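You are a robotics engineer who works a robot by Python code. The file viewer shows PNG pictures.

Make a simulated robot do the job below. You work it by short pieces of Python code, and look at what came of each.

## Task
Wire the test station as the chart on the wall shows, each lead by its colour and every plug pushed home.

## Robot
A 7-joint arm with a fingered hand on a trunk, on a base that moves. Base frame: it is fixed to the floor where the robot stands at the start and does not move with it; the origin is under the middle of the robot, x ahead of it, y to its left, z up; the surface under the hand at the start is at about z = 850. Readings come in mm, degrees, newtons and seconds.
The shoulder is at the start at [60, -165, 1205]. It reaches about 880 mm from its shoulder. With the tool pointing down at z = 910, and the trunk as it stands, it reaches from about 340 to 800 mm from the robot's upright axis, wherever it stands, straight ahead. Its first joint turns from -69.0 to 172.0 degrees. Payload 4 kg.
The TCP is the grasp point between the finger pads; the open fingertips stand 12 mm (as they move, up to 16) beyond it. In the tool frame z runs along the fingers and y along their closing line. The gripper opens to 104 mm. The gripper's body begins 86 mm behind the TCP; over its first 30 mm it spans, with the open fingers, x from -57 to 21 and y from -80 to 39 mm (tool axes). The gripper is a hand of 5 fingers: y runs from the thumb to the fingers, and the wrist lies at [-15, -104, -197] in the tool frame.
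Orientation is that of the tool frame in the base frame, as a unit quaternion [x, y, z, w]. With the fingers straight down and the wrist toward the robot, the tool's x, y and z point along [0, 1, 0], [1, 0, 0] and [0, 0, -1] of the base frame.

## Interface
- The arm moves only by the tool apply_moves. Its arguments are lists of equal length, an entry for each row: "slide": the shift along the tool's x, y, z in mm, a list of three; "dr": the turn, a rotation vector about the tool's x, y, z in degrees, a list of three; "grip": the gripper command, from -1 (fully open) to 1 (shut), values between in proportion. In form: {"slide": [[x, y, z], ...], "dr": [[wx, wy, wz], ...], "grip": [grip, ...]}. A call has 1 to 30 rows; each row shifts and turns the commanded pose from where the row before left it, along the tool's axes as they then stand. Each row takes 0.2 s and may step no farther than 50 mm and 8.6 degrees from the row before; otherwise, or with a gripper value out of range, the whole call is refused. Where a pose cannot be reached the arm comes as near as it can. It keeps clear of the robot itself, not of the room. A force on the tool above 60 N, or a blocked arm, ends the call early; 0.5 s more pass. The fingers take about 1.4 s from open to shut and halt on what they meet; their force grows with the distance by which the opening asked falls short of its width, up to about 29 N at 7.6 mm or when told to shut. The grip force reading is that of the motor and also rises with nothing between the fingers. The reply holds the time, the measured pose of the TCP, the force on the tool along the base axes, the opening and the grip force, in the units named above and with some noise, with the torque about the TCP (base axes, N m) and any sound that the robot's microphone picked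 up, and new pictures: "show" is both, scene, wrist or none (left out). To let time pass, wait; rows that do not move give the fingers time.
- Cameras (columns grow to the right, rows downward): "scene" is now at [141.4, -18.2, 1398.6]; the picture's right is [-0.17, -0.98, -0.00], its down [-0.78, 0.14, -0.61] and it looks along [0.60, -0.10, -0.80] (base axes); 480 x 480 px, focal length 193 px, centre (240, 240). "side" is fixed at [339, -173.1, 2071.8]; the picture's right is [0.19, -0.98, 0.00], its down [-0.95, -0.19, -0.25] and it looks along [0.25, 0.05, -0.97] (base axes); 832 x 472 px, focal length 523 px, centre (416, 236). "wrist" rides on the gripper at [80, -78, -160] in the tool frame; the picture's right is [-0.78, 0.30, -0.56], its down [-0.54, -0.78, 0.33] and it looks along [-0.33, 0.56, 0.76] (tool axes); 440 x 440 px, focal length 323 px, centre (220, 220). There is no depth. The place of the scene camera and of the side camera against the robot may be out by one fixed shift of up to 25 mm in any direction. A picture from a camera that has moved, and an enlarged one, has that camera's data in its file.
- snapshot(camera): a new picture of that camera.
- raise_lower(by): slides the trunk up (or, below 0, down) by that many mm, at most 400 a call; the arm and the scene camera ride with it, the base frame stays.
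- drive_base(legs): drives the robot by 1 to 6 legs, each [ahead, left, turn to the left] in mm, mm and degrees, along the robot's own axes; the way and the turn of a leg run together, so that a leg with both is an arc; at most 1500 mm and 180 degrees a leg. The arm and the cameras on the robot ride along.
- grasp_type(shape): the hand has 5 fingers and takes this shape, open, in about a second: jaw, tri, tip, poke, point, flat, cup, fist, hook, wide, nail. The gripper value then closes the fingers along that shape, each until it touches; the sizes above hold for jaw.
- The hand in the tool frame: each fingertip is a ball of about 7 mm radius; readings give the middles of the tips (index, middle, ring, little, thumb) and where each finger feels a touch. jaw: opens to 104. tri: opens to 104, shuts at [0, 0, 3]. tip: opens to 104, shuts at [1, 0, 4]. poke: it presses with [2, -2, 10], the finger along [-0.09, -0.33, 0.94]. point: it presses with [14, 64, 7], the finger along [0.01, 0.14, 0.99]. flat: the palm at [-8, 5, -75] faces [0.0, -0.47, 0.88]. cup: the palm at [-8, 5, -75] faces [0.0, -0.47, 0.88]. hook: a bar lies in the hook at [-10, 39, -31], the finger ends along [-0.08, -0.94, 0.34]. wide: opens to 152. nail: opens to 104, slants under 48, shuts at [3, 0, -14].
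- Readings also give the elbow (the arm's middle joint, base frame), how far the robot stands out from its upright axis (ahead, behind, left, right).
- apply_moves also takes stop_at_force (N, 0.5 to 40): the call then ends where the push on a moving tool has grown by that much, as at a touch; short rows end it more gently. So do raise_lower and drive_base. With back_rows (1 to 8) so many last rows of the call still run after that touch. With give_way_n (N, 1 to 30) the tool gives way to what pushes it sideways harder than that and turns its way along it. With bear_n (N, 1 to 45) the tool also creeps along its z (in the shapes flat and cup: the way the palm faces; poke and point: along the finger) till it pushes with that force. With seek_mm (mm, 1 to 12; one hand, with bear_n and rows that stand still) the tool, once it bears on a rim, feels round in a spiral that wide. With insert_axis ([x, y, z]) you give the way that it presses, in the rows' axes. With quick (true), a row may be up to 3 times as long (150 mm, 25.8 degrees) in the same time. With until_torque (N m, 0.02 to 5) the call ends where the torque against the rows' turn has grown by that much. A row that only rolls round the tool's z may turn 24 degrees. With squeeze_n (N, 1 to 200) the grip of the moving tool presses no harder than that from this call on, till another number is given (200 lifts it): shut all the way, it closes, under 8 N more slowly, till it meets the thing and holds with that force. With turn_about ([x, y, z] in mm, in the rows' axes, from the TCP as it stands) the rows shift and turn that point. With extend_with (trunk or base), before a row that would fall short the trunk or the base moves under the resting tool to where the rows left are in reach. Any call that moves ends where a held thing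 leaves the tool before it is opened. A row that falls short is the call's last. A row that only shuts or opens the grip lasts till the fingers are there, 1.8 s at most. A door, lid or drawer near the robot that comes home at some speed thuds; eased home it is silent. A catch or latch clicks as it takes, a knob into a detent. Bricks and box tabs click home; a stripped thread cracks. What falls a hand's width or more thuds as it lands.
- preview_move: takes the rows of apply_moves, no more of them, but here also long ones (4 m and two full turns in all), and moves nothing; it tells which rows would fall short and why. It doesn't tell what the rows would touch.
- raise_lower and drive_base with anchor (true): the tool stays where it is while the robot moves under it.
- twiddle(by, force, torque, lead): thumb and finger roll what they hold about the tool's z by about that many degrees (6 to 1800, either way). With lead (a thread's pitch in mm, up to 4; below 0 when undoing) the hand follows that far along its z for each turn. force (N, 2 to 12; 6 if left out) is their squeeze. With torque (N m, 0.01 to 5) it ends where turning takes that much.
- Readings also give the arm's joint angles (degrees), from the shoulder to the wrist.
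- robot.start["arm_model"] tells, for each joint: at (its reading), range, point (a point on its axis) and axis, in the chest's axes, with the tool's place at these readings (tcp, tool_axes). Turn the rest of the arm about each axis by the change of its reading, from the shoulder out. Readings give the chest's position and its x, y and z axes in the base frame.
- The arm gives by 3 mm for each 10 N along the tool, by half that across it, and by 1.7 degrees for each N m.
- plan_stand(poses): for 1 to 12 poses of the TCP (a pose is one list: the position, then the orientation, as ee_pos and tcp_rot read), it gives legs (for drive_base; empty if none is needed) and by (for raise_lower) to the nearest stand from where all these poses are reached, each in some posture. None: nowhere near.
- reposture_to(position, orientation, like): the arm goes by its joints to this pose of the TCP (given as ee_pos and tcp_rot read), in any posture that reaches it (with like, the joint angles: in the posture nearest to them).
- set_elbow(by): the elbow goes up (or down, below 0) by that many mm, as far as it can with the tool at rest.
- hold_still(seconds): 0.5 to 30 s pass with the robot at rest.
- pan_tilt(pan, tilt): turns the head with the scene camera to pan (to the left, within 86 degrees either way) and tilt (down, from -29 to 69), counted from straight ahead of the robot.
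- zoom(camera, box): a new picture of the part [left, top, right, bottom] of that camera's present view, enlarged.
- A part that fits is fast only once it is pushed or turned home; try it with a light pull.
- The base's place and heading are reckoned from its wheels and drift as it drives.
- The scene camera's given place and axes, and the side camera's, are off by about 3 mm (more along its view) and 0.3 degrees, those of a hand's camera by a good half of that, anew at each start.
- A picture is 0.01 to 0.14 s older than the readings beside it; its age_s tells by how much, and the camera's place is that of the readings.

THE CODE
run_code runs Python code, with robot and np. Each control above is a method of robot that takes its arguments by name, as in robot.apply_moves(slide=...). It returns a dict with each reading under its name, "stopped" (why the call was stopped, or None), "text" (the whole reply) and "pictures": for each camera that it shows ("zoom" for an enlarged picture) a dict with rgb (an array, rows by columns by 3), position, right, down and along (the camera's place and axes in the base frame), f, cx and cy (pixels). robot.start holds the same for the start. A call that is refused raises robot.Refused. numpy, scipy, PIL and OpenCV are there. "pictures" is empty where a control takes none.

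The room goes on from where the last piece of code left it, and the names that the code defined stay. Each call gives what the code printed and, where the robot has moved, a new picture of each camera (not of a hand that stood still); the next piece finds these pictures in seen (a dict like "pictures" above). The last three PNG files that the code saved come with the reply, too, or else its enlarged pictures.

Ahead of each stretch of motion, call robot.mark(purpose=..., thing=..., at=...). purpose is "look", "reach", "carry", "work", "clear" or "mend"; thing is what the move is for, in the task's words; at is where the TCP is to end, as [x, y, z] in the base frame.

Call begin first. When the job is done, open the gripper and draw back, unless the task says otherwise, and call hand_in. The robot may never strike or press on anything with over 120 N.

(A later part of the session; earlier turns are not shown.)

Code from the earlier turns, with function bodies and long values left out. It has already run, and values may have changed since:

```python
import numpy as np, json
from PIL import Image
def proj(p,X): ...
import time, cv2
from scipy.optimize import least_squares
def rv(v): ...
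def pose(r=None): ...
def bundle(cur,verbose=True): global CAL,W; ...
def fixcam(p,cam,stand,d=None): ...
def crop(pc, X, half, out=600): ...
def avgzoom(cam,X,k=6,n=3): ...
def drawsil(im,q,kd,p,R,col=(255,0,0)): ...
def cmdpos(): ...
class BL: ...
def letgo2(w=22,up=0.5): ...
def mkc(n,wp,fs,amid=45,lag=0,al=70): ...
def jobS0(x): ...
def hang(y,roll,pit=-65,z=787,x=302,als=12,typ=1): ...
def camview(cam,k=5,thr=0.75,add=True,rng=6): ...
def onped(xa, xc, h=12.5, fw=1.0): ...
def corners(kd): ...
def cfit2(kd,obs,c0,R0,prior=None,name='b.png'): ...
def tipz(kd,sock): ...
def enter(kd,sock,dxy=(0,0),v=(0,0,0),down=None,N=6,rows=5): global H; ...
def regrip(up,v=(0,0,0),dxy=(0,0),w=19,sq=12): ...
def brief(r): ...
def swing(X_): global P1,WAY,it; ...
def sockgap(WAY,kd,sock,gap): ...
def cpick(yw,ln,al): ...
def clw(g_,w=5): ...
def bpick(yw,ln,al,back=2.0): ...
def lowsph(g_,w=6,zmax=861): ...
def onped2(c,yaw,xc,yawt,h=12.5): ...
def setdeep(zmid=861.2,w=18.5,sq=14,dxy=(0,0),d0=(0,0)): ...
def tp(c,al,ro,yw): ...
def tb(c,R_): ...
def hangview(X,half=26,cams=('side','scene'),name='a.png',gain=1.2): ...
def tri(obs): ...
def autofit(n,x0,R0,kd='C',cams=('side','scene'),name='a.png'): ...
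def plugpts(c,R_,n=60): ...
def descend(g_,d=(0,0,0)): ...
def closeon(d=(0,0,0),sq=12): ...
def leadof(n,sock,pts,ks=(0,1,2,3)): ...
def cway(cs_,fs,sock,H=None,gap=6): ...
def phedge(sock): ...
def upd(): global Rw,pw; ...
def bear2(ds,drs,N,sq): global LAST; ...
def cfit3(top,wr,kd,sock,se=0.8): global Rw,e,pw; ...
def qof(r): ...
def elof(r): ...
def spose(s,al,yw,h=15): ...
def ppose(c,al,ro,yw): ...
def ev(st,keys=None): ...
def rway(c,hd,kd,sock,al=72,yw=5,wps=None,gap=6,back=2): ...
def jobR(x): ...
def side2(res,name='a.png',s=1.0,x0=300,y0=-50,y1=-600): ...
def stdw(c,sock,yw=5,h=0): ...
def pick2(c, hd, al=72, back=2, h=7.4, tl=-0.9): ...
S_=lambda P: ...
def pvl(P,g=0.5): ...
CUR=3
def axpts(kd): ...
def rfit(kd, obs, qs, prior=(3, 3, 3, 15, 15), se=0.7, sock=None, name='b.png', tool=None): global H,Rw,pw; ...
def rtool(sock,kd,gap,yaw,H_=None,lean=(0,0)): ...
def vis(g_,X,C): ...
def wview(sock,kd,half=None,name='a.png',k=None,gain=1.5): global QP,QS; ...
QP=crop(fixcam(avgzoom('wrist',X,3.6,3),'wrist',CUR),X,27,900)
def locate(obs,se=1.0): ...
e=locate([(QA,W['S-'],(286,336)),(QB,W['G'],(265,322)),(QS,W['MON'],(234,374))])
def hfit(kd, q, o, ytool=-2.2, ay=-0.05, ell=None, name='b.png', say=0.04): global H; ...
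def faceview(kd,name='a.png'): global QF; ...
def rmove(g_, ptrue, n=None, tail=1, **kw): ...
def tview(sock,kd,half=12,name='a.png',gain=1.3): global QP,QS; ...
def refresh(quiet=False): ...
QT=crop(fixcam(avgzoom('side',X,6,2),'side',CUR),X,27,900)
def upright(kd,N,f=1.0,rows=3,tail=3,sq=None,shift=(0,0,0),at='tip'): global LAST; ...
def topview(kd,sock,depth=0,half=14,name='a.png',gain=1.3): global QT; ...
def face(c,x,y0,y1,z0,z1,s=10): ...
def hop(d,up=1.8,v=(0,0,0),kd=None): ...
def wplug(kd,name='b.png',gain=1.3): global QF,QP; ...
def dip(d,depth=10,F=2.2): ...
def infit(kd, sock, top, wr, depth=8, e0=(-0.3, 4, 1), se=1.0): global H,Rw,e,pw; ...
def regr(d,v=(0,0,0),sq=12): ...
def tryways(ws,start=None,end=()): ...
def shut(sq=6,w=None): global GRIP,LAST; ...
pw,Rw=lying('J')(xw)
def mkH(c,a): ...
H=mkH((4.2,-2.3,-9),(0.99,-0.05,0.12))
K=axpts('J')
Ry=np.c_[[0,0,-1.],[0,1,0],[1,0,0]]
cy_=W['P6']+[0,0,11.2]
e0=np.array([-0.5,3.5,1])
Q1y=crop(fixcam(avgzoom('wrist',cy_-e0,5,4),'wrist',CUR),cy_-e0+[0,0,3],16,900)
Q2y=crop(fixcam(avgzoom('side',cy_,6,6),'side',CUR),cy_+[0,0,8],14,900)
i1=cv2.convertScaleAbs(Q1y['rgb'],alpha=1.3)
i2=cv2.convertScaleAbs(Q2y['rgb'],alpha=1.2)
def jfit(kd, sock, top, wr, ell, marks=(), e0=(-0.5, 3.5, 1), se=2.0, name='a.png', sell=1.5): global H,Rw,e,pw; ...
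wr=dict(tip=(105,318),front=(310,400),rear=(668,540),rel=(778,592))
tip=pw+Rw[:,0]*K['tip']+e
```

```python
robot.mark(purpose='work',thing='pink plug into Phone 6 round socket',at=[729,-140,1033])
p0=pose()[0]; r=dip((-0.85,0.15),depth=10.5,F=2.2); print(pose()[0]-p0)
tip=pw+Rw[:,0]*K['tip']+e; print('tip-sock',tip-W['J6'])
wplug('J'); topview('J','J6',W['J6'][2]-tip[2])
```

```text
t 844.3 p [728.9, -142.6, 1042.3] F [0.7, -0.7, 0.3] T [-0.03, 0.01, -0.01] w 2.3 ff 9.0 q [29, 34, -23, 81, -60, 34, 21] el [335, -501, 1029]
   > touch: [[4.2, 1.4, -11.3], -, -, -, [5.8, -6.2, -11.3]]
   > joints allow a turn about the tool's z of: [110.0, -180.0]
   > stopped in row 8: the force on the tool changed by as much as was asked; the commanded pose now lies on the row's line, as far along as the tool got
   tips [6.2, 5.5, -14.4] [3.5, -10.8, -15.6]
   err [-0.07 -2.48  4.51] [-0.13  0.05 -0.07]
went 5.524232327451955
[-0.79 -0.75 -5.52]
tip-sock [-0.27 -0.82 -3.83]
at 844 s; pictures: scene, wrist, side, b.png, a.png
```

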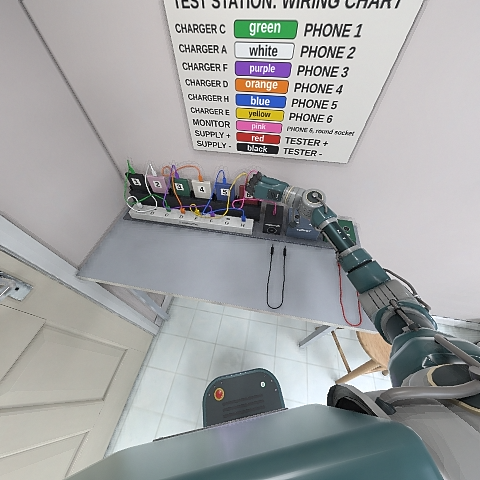

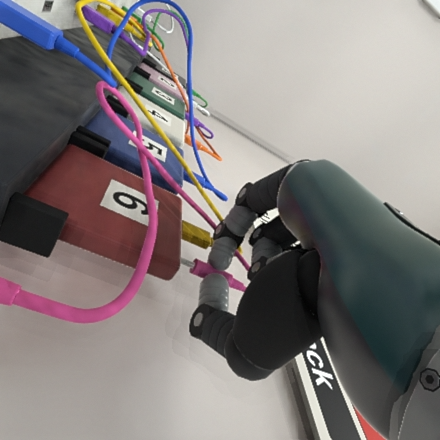

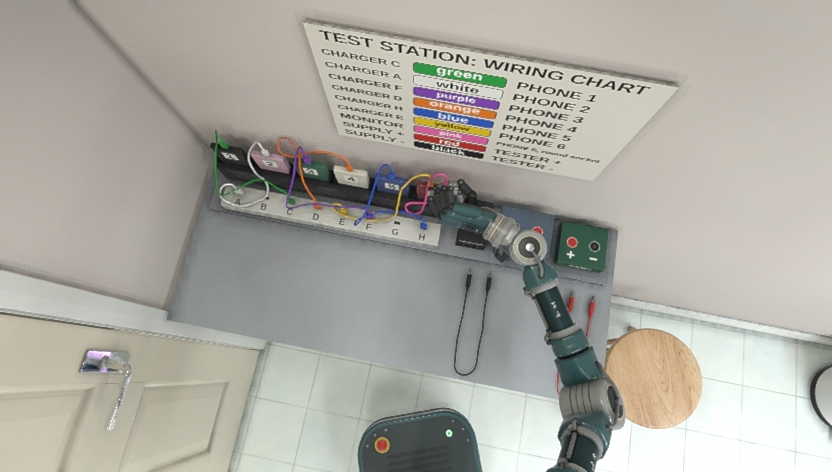

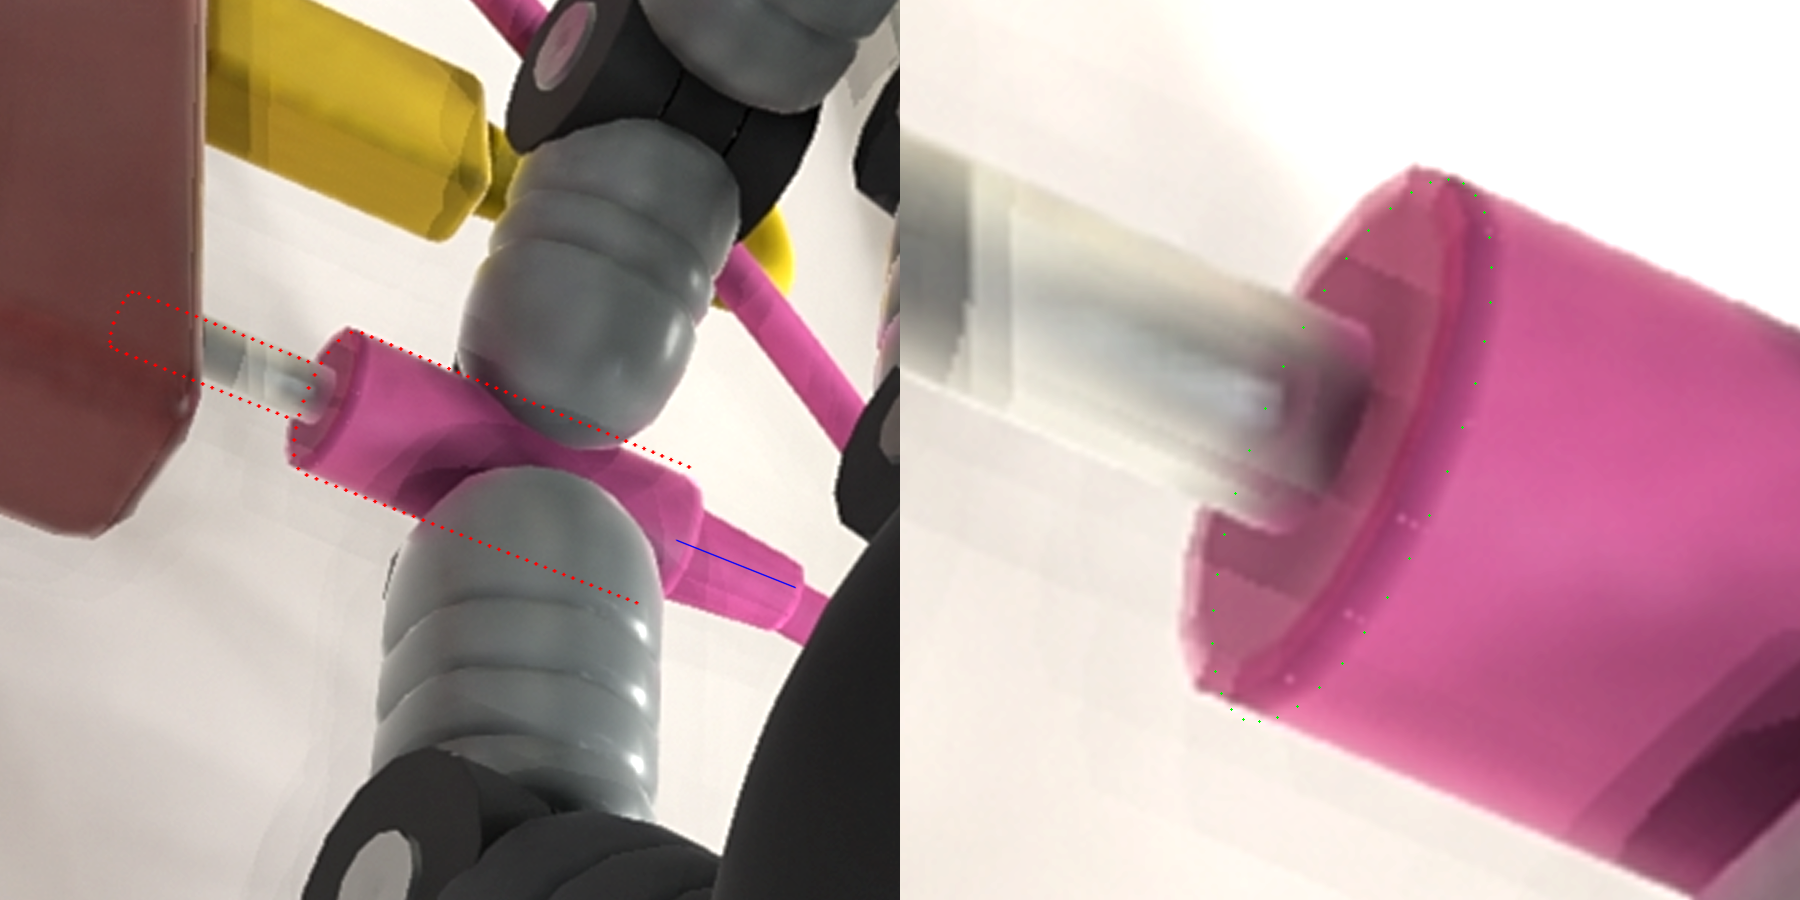

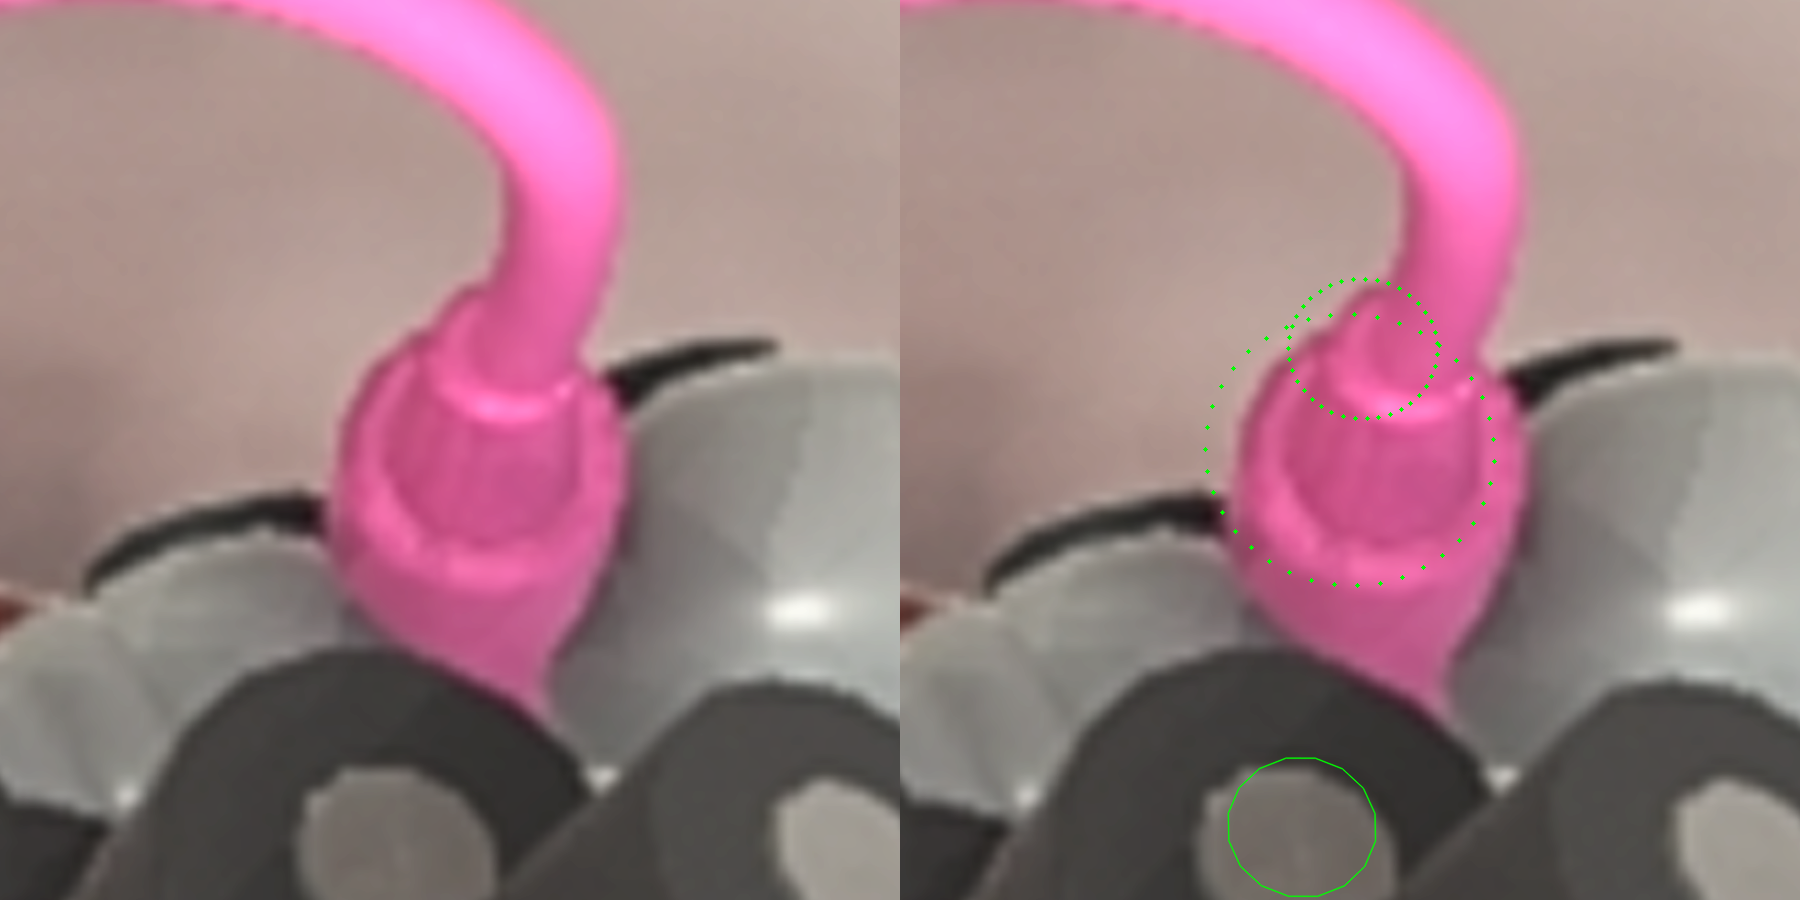

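```python
p0=pose()[0]; print(p0,cmdpos()); r=dip((-0.1,1.2),depth=10.5,F=3.5); print(pose()[0]-p0)
tip=pw+Rw[:,0]*K['tip']+e; print('tip-sock',tip-W['J6'])
wplug('J'); topview('J','J6',W['J6'][2]-tip[2])
```

```text
[ 729.03 -141.02 1042.26] [ 728.25 -141.89 1043.14]
t 845.9 p [727.3, -141.0, 1041.3] F [1.6, -2.1, 0.2] T [-0.06, 0.0, 0.01] w 1.7 ff 9.0 q [29, 34, -23, 81, -60, 34, 21] el [337, -496, 1032]
   > touch: [[2.5, 0.7, -10.7], -, -, -, [5.6, -6.9, -9.7]]
   > joints allow a turn about the tool's z of: [110.0, -180.0]
   > stopped in row 6: the force on the tool changed by as much as was asked; the commanded pose now lies on the row's line, as far along as the tool got
   tips [4.0, 6.4, -13.5] [2.8, -11.7, -15.7]
   err [-1.63 -1.18  9.04] [-0.03  0.11  0.13]
went 1.7159134430403356
[ 0.02  1.69 -1.72]
tip-sock [-0.26  0.89 -5.55]
at 846 s; pictures: scene, wrist, side, b.png, a.png
```

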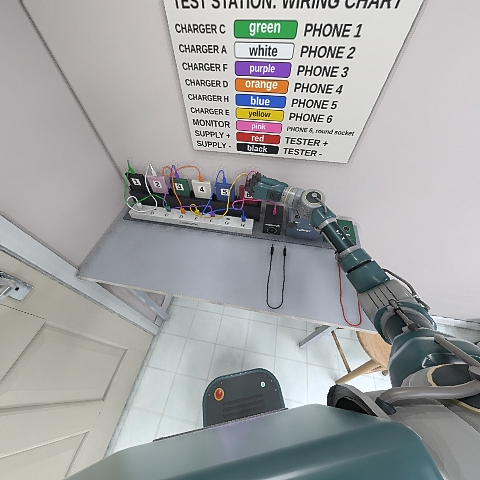

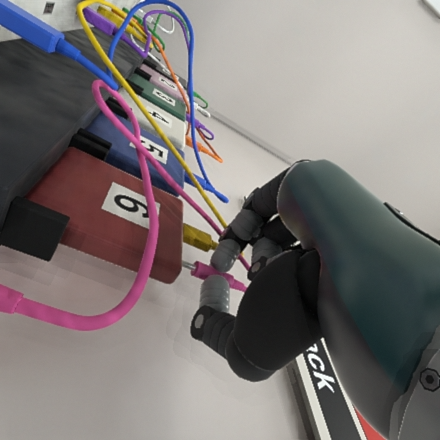

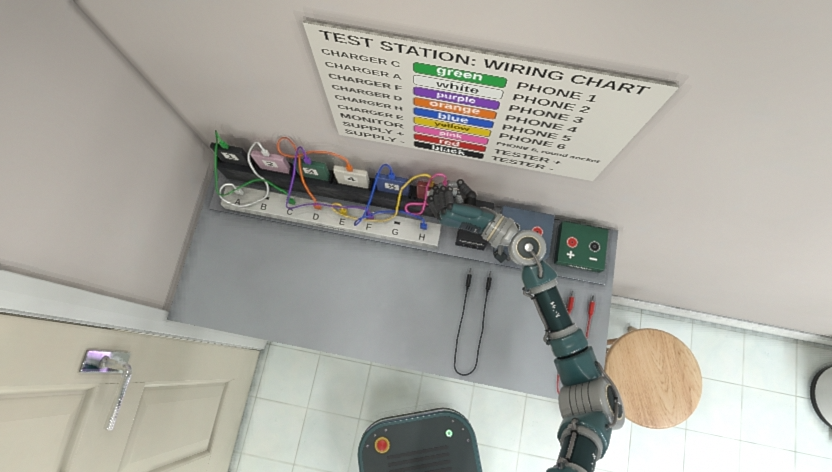

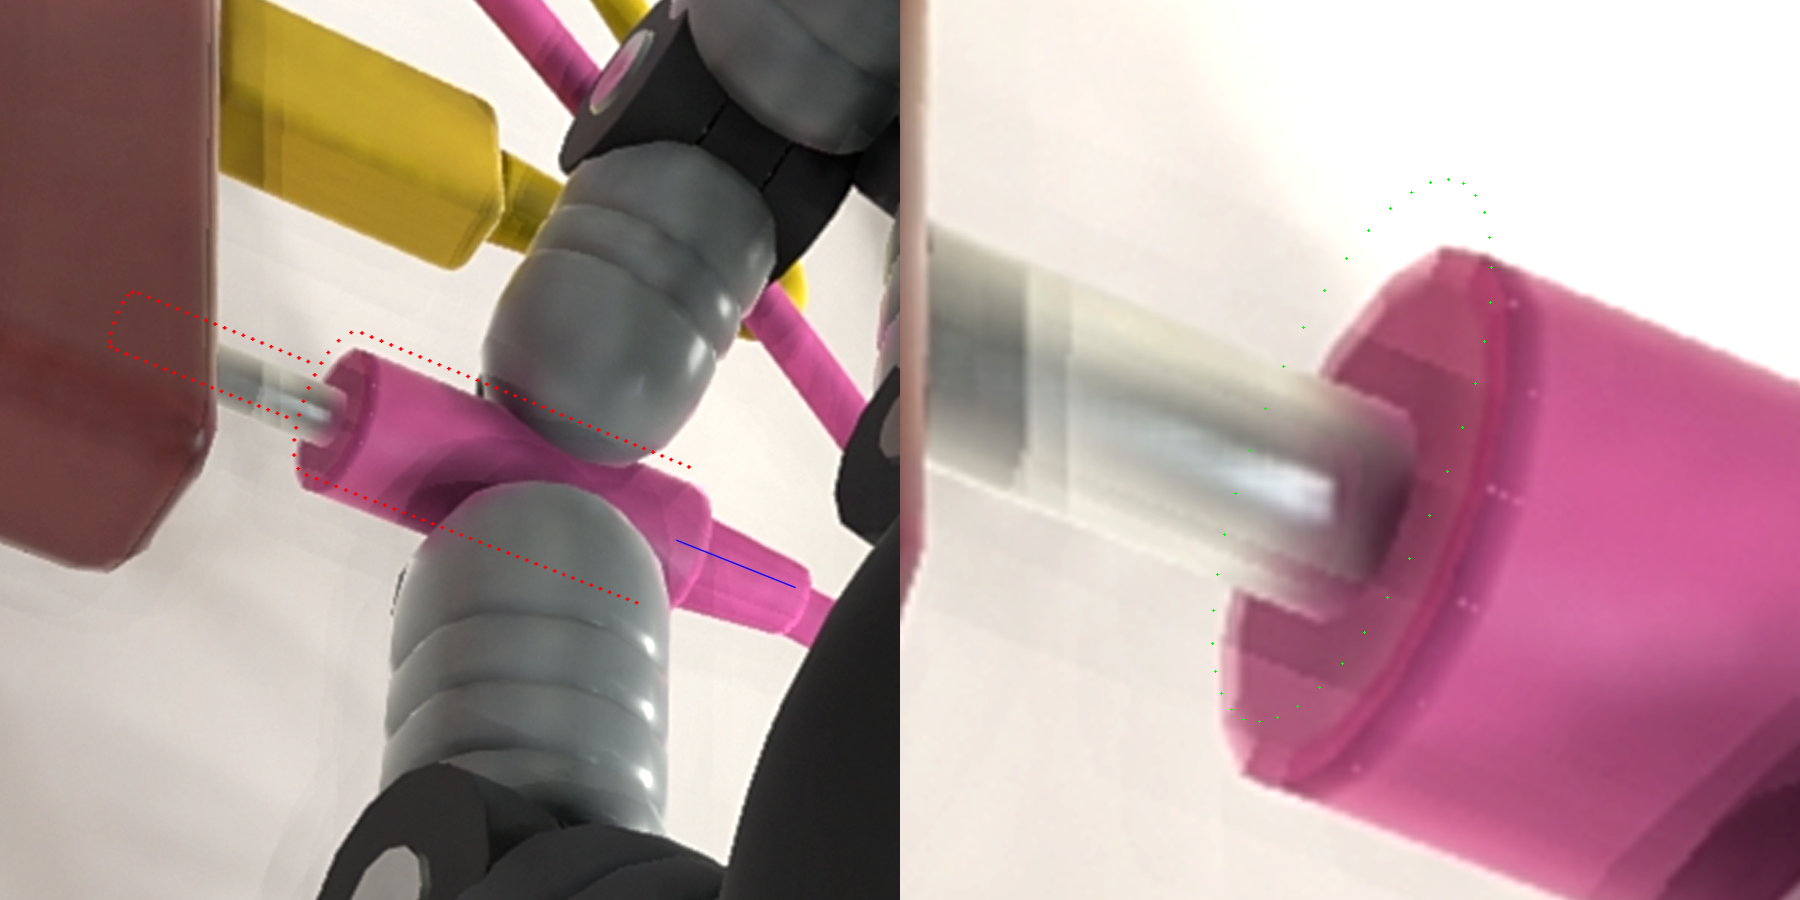

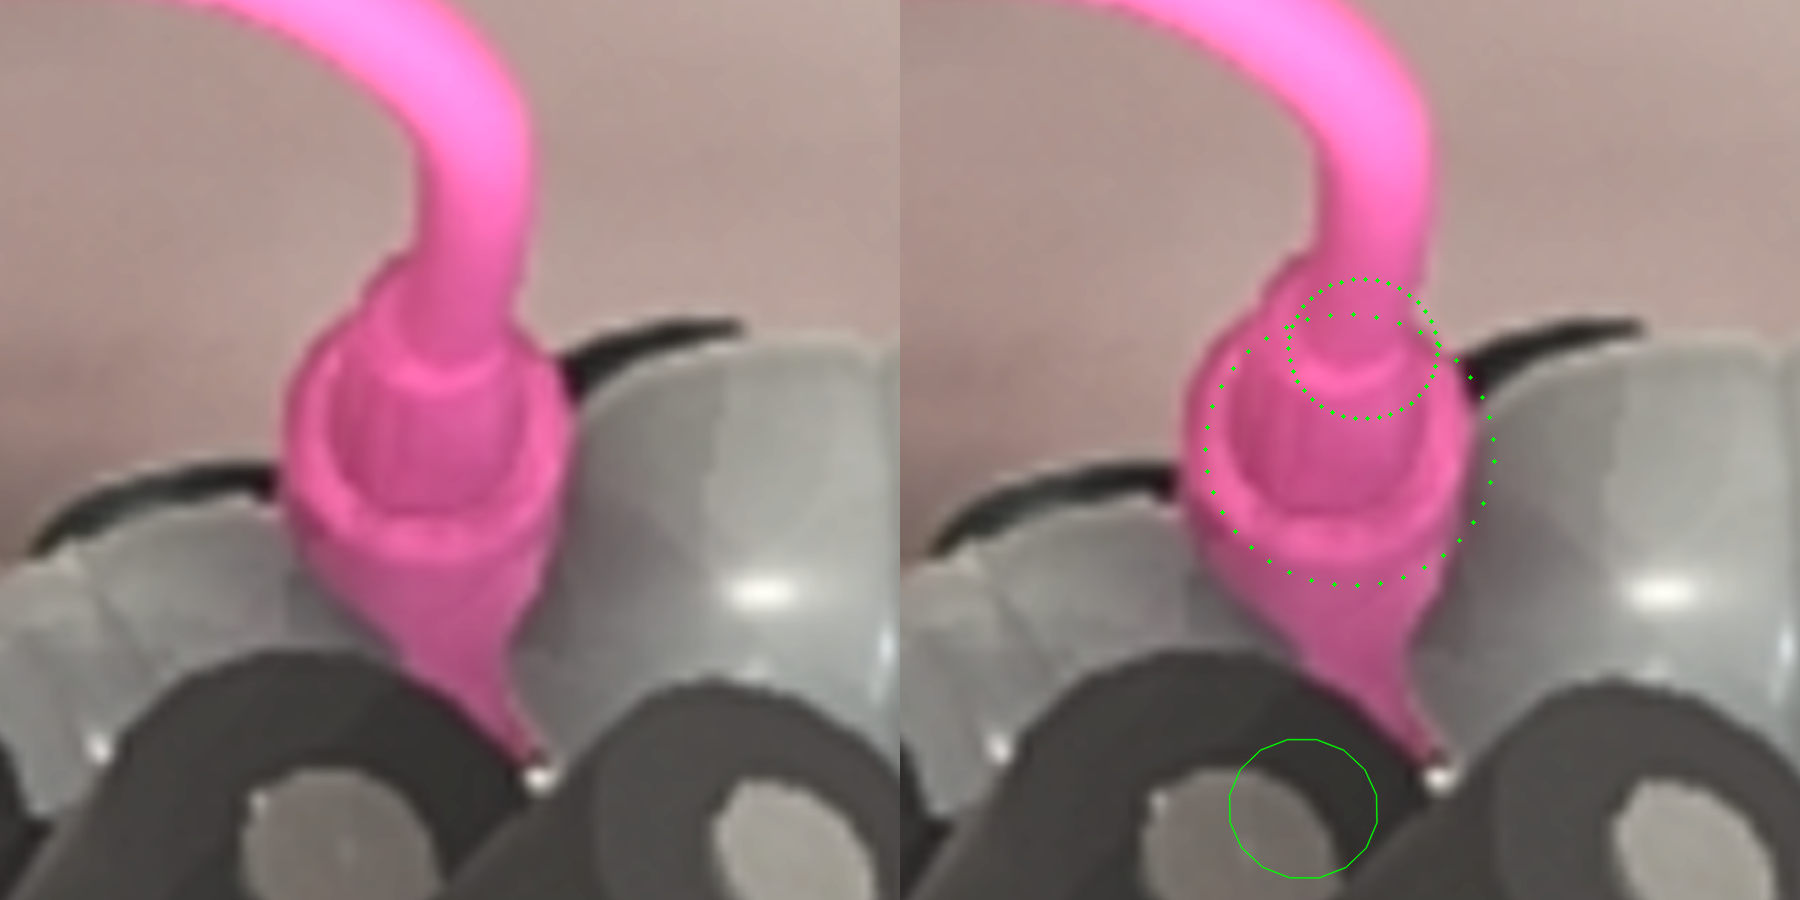

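```python
p0=pose()[0]
r=bear2([(0.3,-0.45,0),(0,0,0),(0,0,0),(0,0,0)],[(0,0,0)]*4,5,11); refresh(); upd(); print(pose()[0]-p0)
tip=pw+Rw[:,0]*K['tip']+e; print('tip-sock',tip-W['J6'])
wplug('J'); topview('J','J6',W['J6'][2]-tip[2])
```

```text
t 847.0 p [728.1, -142.4, 1039.3] F [0.7, -0.9, 3.3] T [-0.1, 0.0, -0.02] w 1.6 ff 11.7 q [29, 34, -23, 80, -60, 34, 20] el [336, -496, 1027]
   > mean force: [0.86, -1.7, 3.47]
   > touch: [[1.6, 1.2, -11.2], -, -, -, [5.9, -6.7, -10.2]]
   > joints allow a turn about the tool's z of: [110.0, -180.0]
   tips [4.1, 5.4, -12.2] [2.8, -11.7, -15.7]
went 1.245490701515564
pose moved [ 0.   2.2 -0.8] [0.   0.08 0.07]
[-0.91 -0.9  -2.08]
tip-sock [-1.18  0.   -7.63]
at 847 s; pictures: scene, wrist, side, b.png, a.png
```

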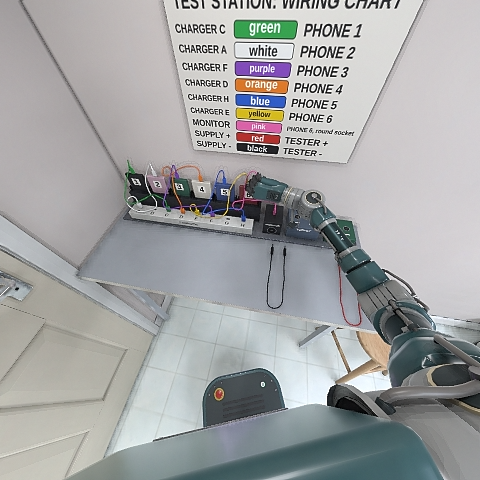

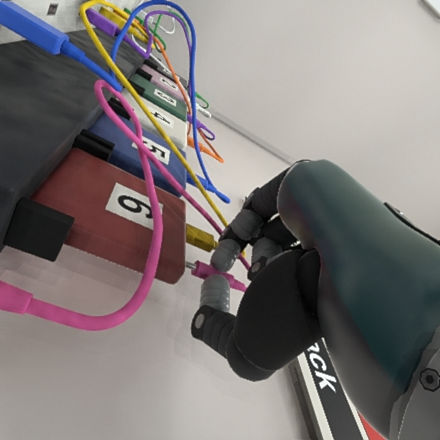

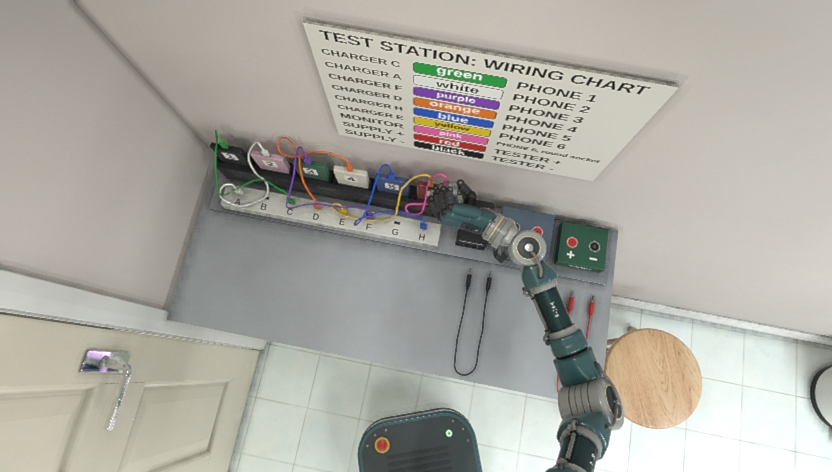

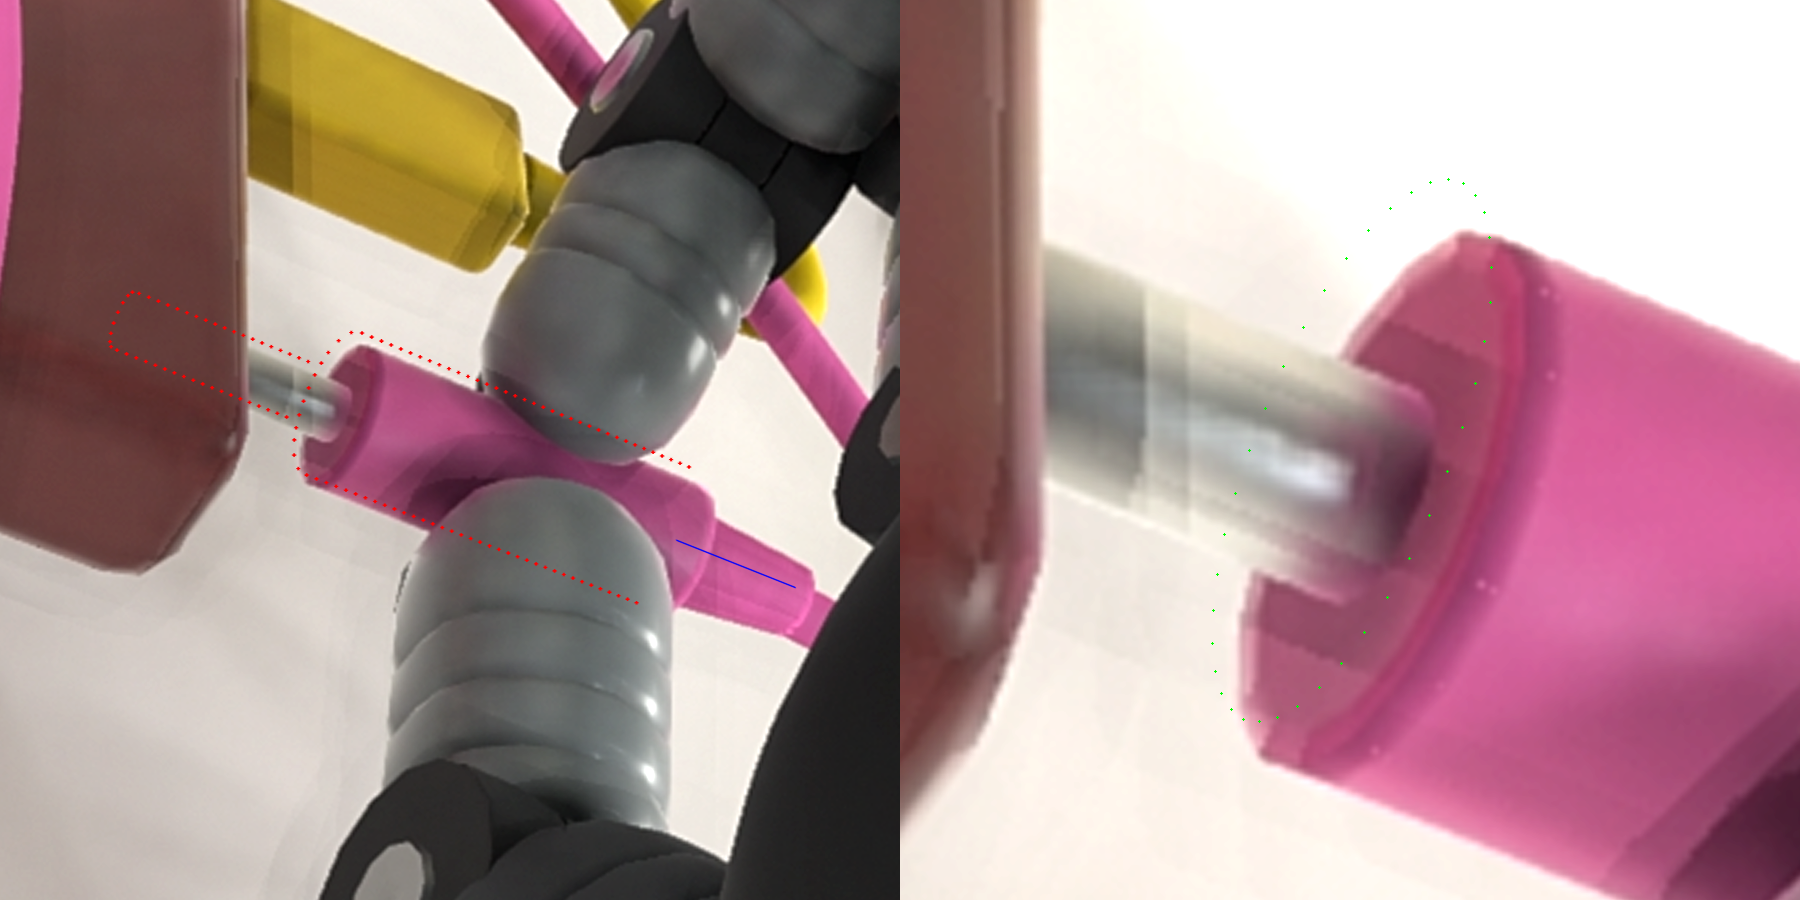

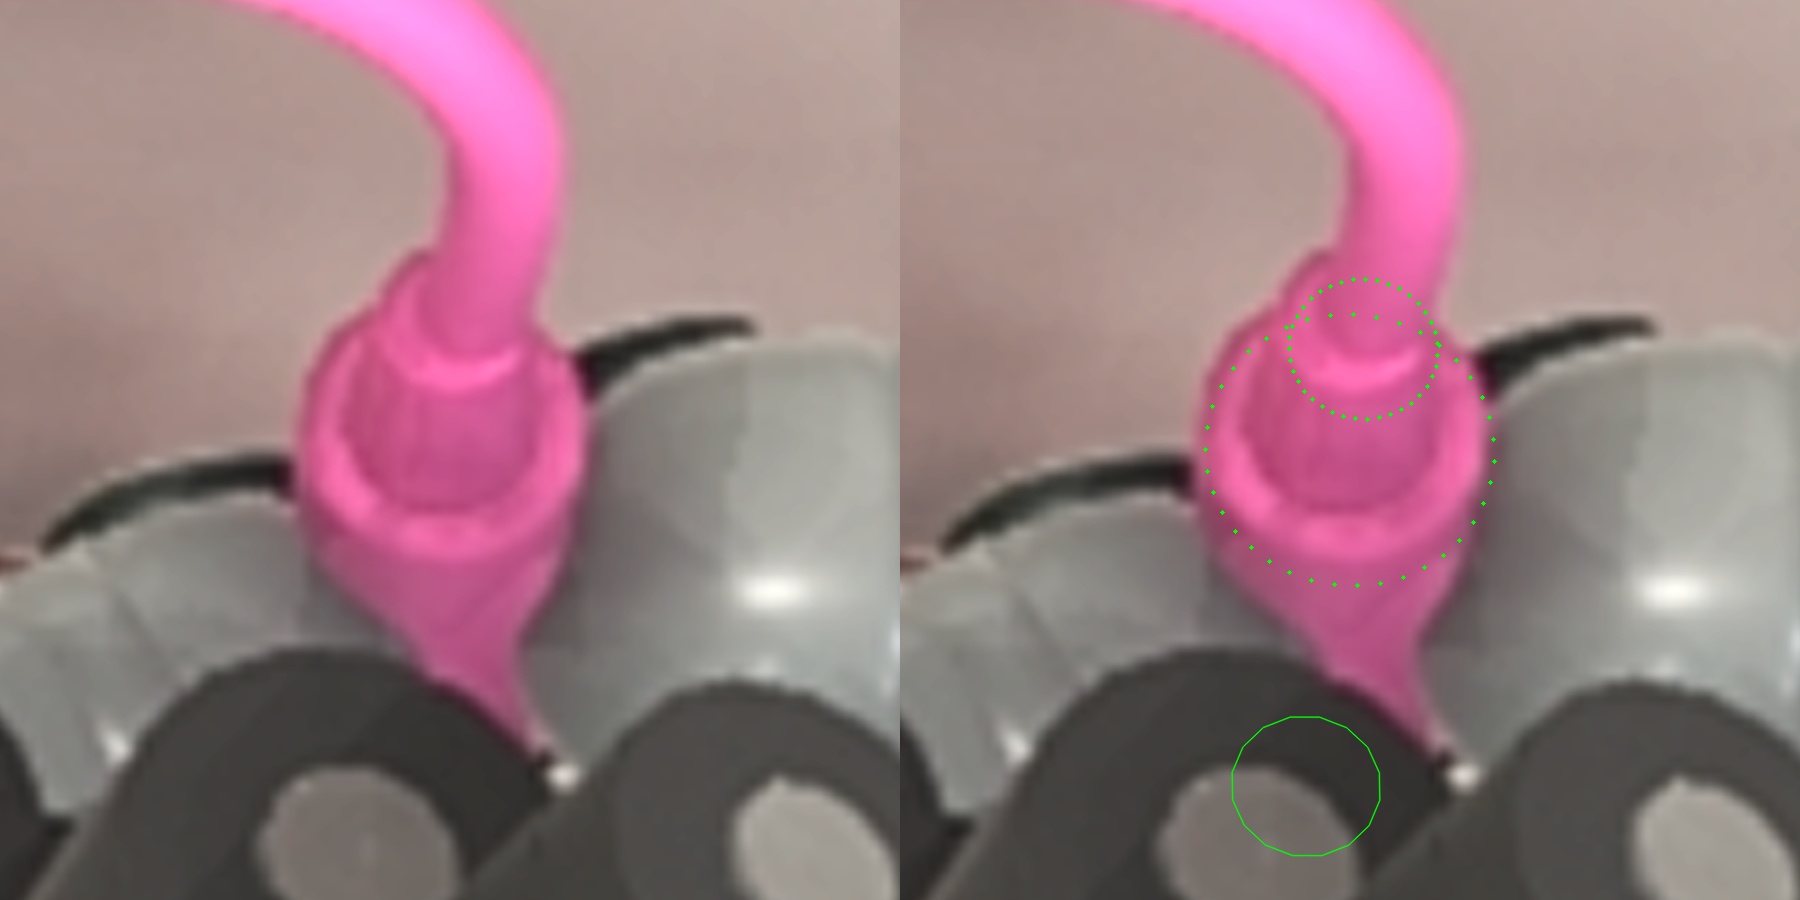

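```python
p0=pose()[0]
r=bear2([(0.1,-0.25,0)]+[(0,0,0)]*7,[(0,0,0)]*8,7,13); refresh(); upd(); print(pose()[0]-p0)
tip=pw+Rw[:,0]*K['tip']+e; print('tip-sock',tip-W['J6'])
wplug('J'); topview('J','J6',W['J6'][2]-tip[2])
```

```text
t 848.8 p [727.1, -139.9, 1038.0] F [0.9, -0.9, 6.6] T [-0.04, 0.05, 0.0] w 1.0 ff 13.1 q [29, 33, -22, 80, -60, 34, 20] el [336, -492, 1029]
   > mean force: [0.24, -0.86, 6.16]
   > touch: [[6.1, 0.5, -11.2], -, -, -, [6.8, -6.7, -9.4]]
   > joints allow a turn about the tool's z of: [110.0, -180.0]
   tips [7.4, 5.6, -14.0] [2.8, -11.7, -15.7]
went 0.466015396055127
pose moved [ 0.1  0.5 -2.1] [-0.09 -0.05 -0.07]
[-0.96  0.82 -2.54]
tip-sock [ -2.08   0.87 -10.19]
at 849 s; pictures: scene, wrist, side, b.png, a.png
```

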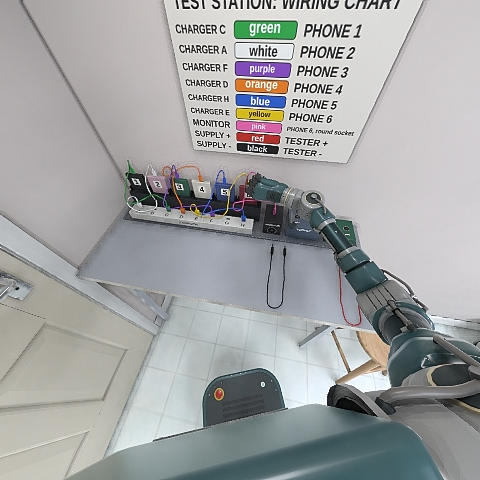

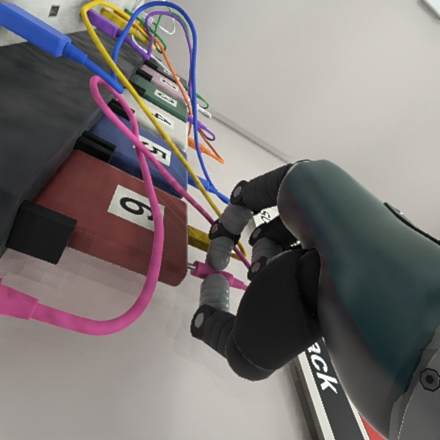

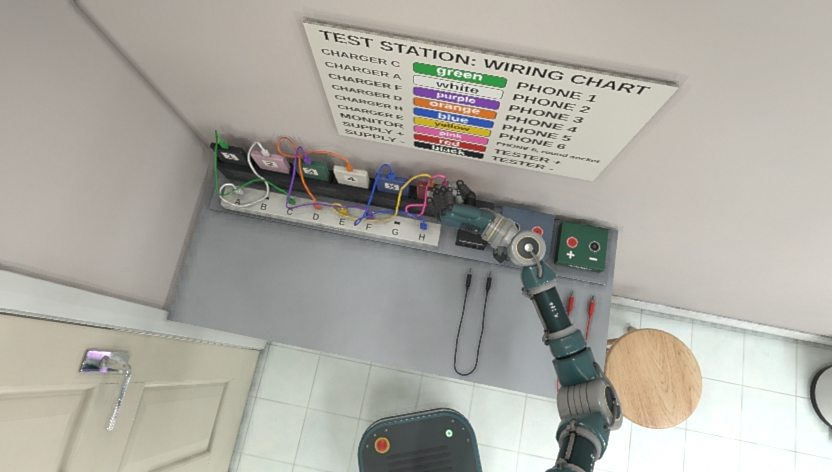

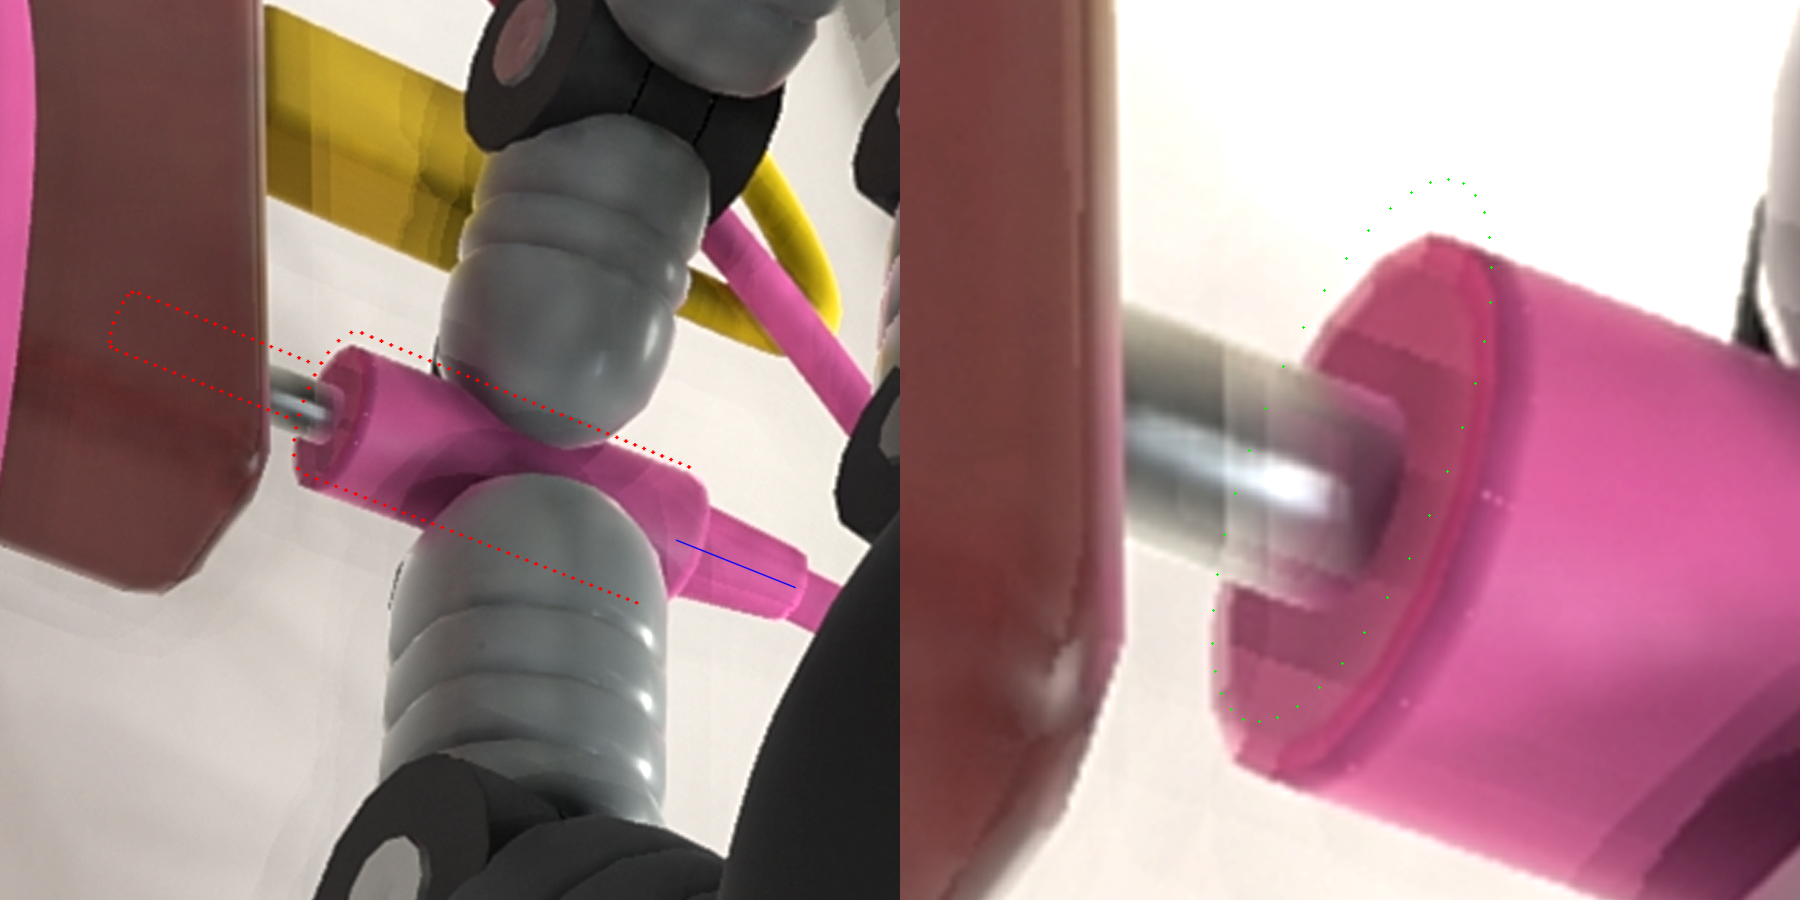

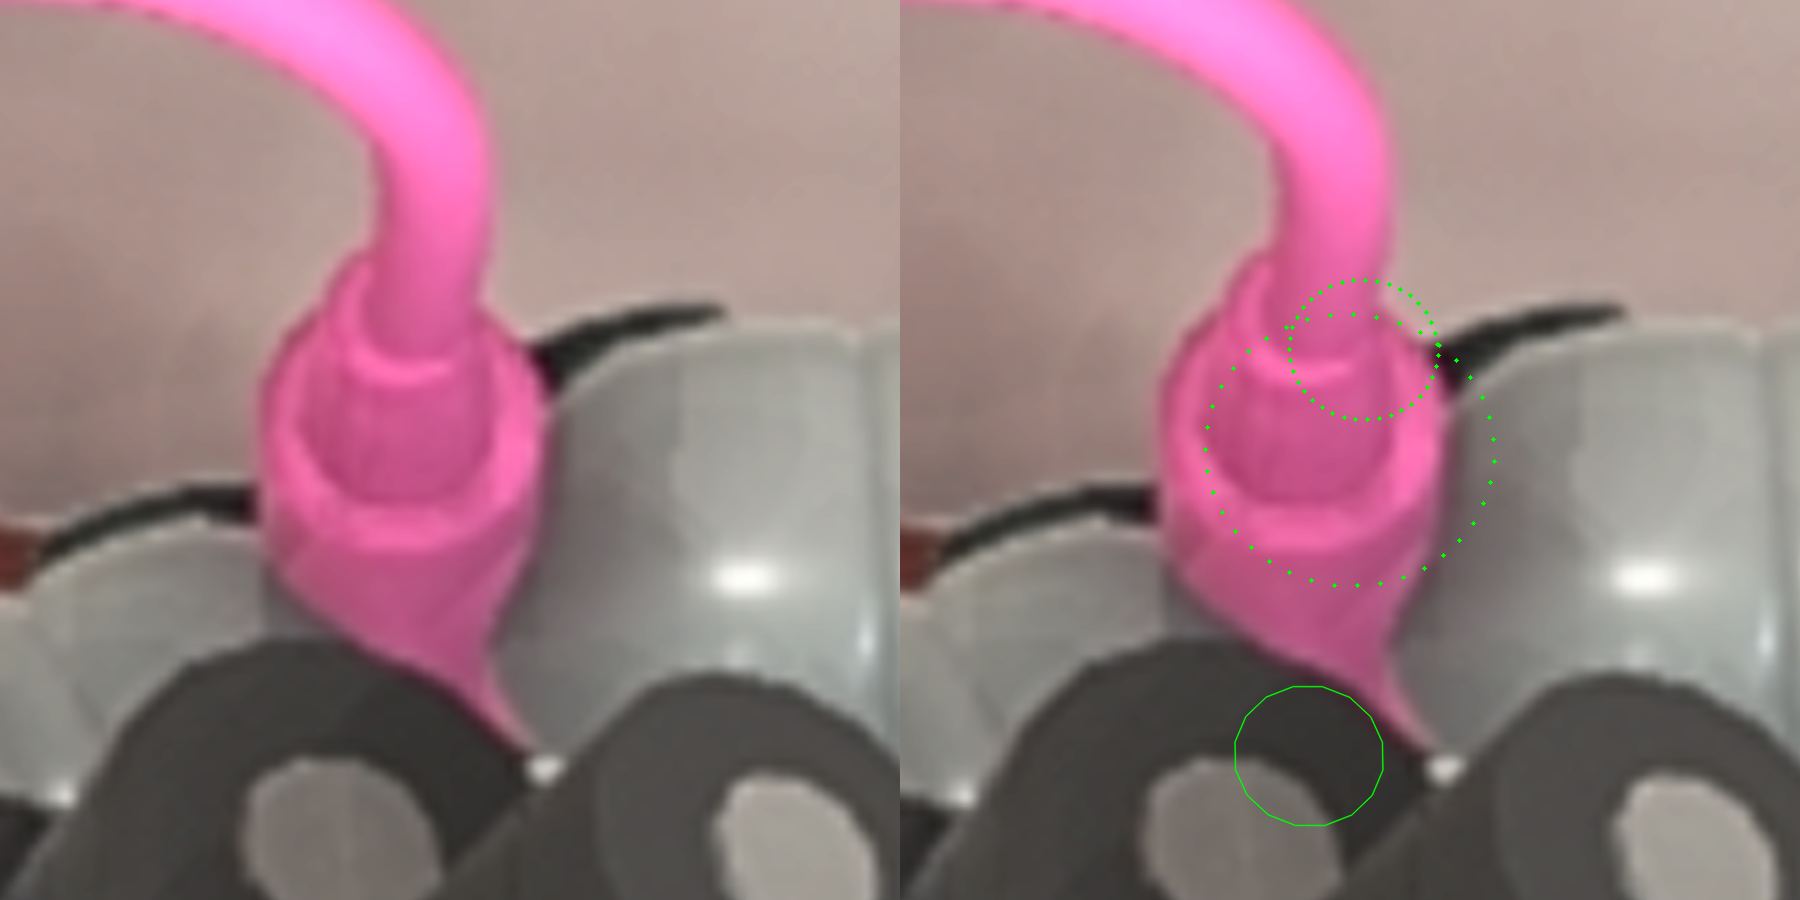

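```python
robot.mark(purpose='work',thing='pink plug into Phone 6 round socket',at=[731,-138,1039])
r=letgo2(19,up=0.5); refresh(); upd()
wplug('J'); topview('J','J6',8.5)
```

```text
unloaded [0.5, -1.3, 2.0]
t 851.1 p [727.5, -139.0, 1035.3] F [-0.4, 0.3, -0.6] T [-0.05, -0.02, -0.02] w 19.1 ff 0.0 q [28, 34, -23, 80, -60, 34, 20] el [337, -493, 1029]
   > mean force: [0.1, -0.8, 0.85]
   > joints allow a turn about the tool's z of: [110.0, -180.0]
   tips [3.1, 17.7, -12.8] [1.7, -17.9, -15.4]
pose moved [-0.8  0.6  1.5] [-0.03 -0.16  0.04]
at 851 s; pictures: scene, wrist, side, b.png, a.png
```

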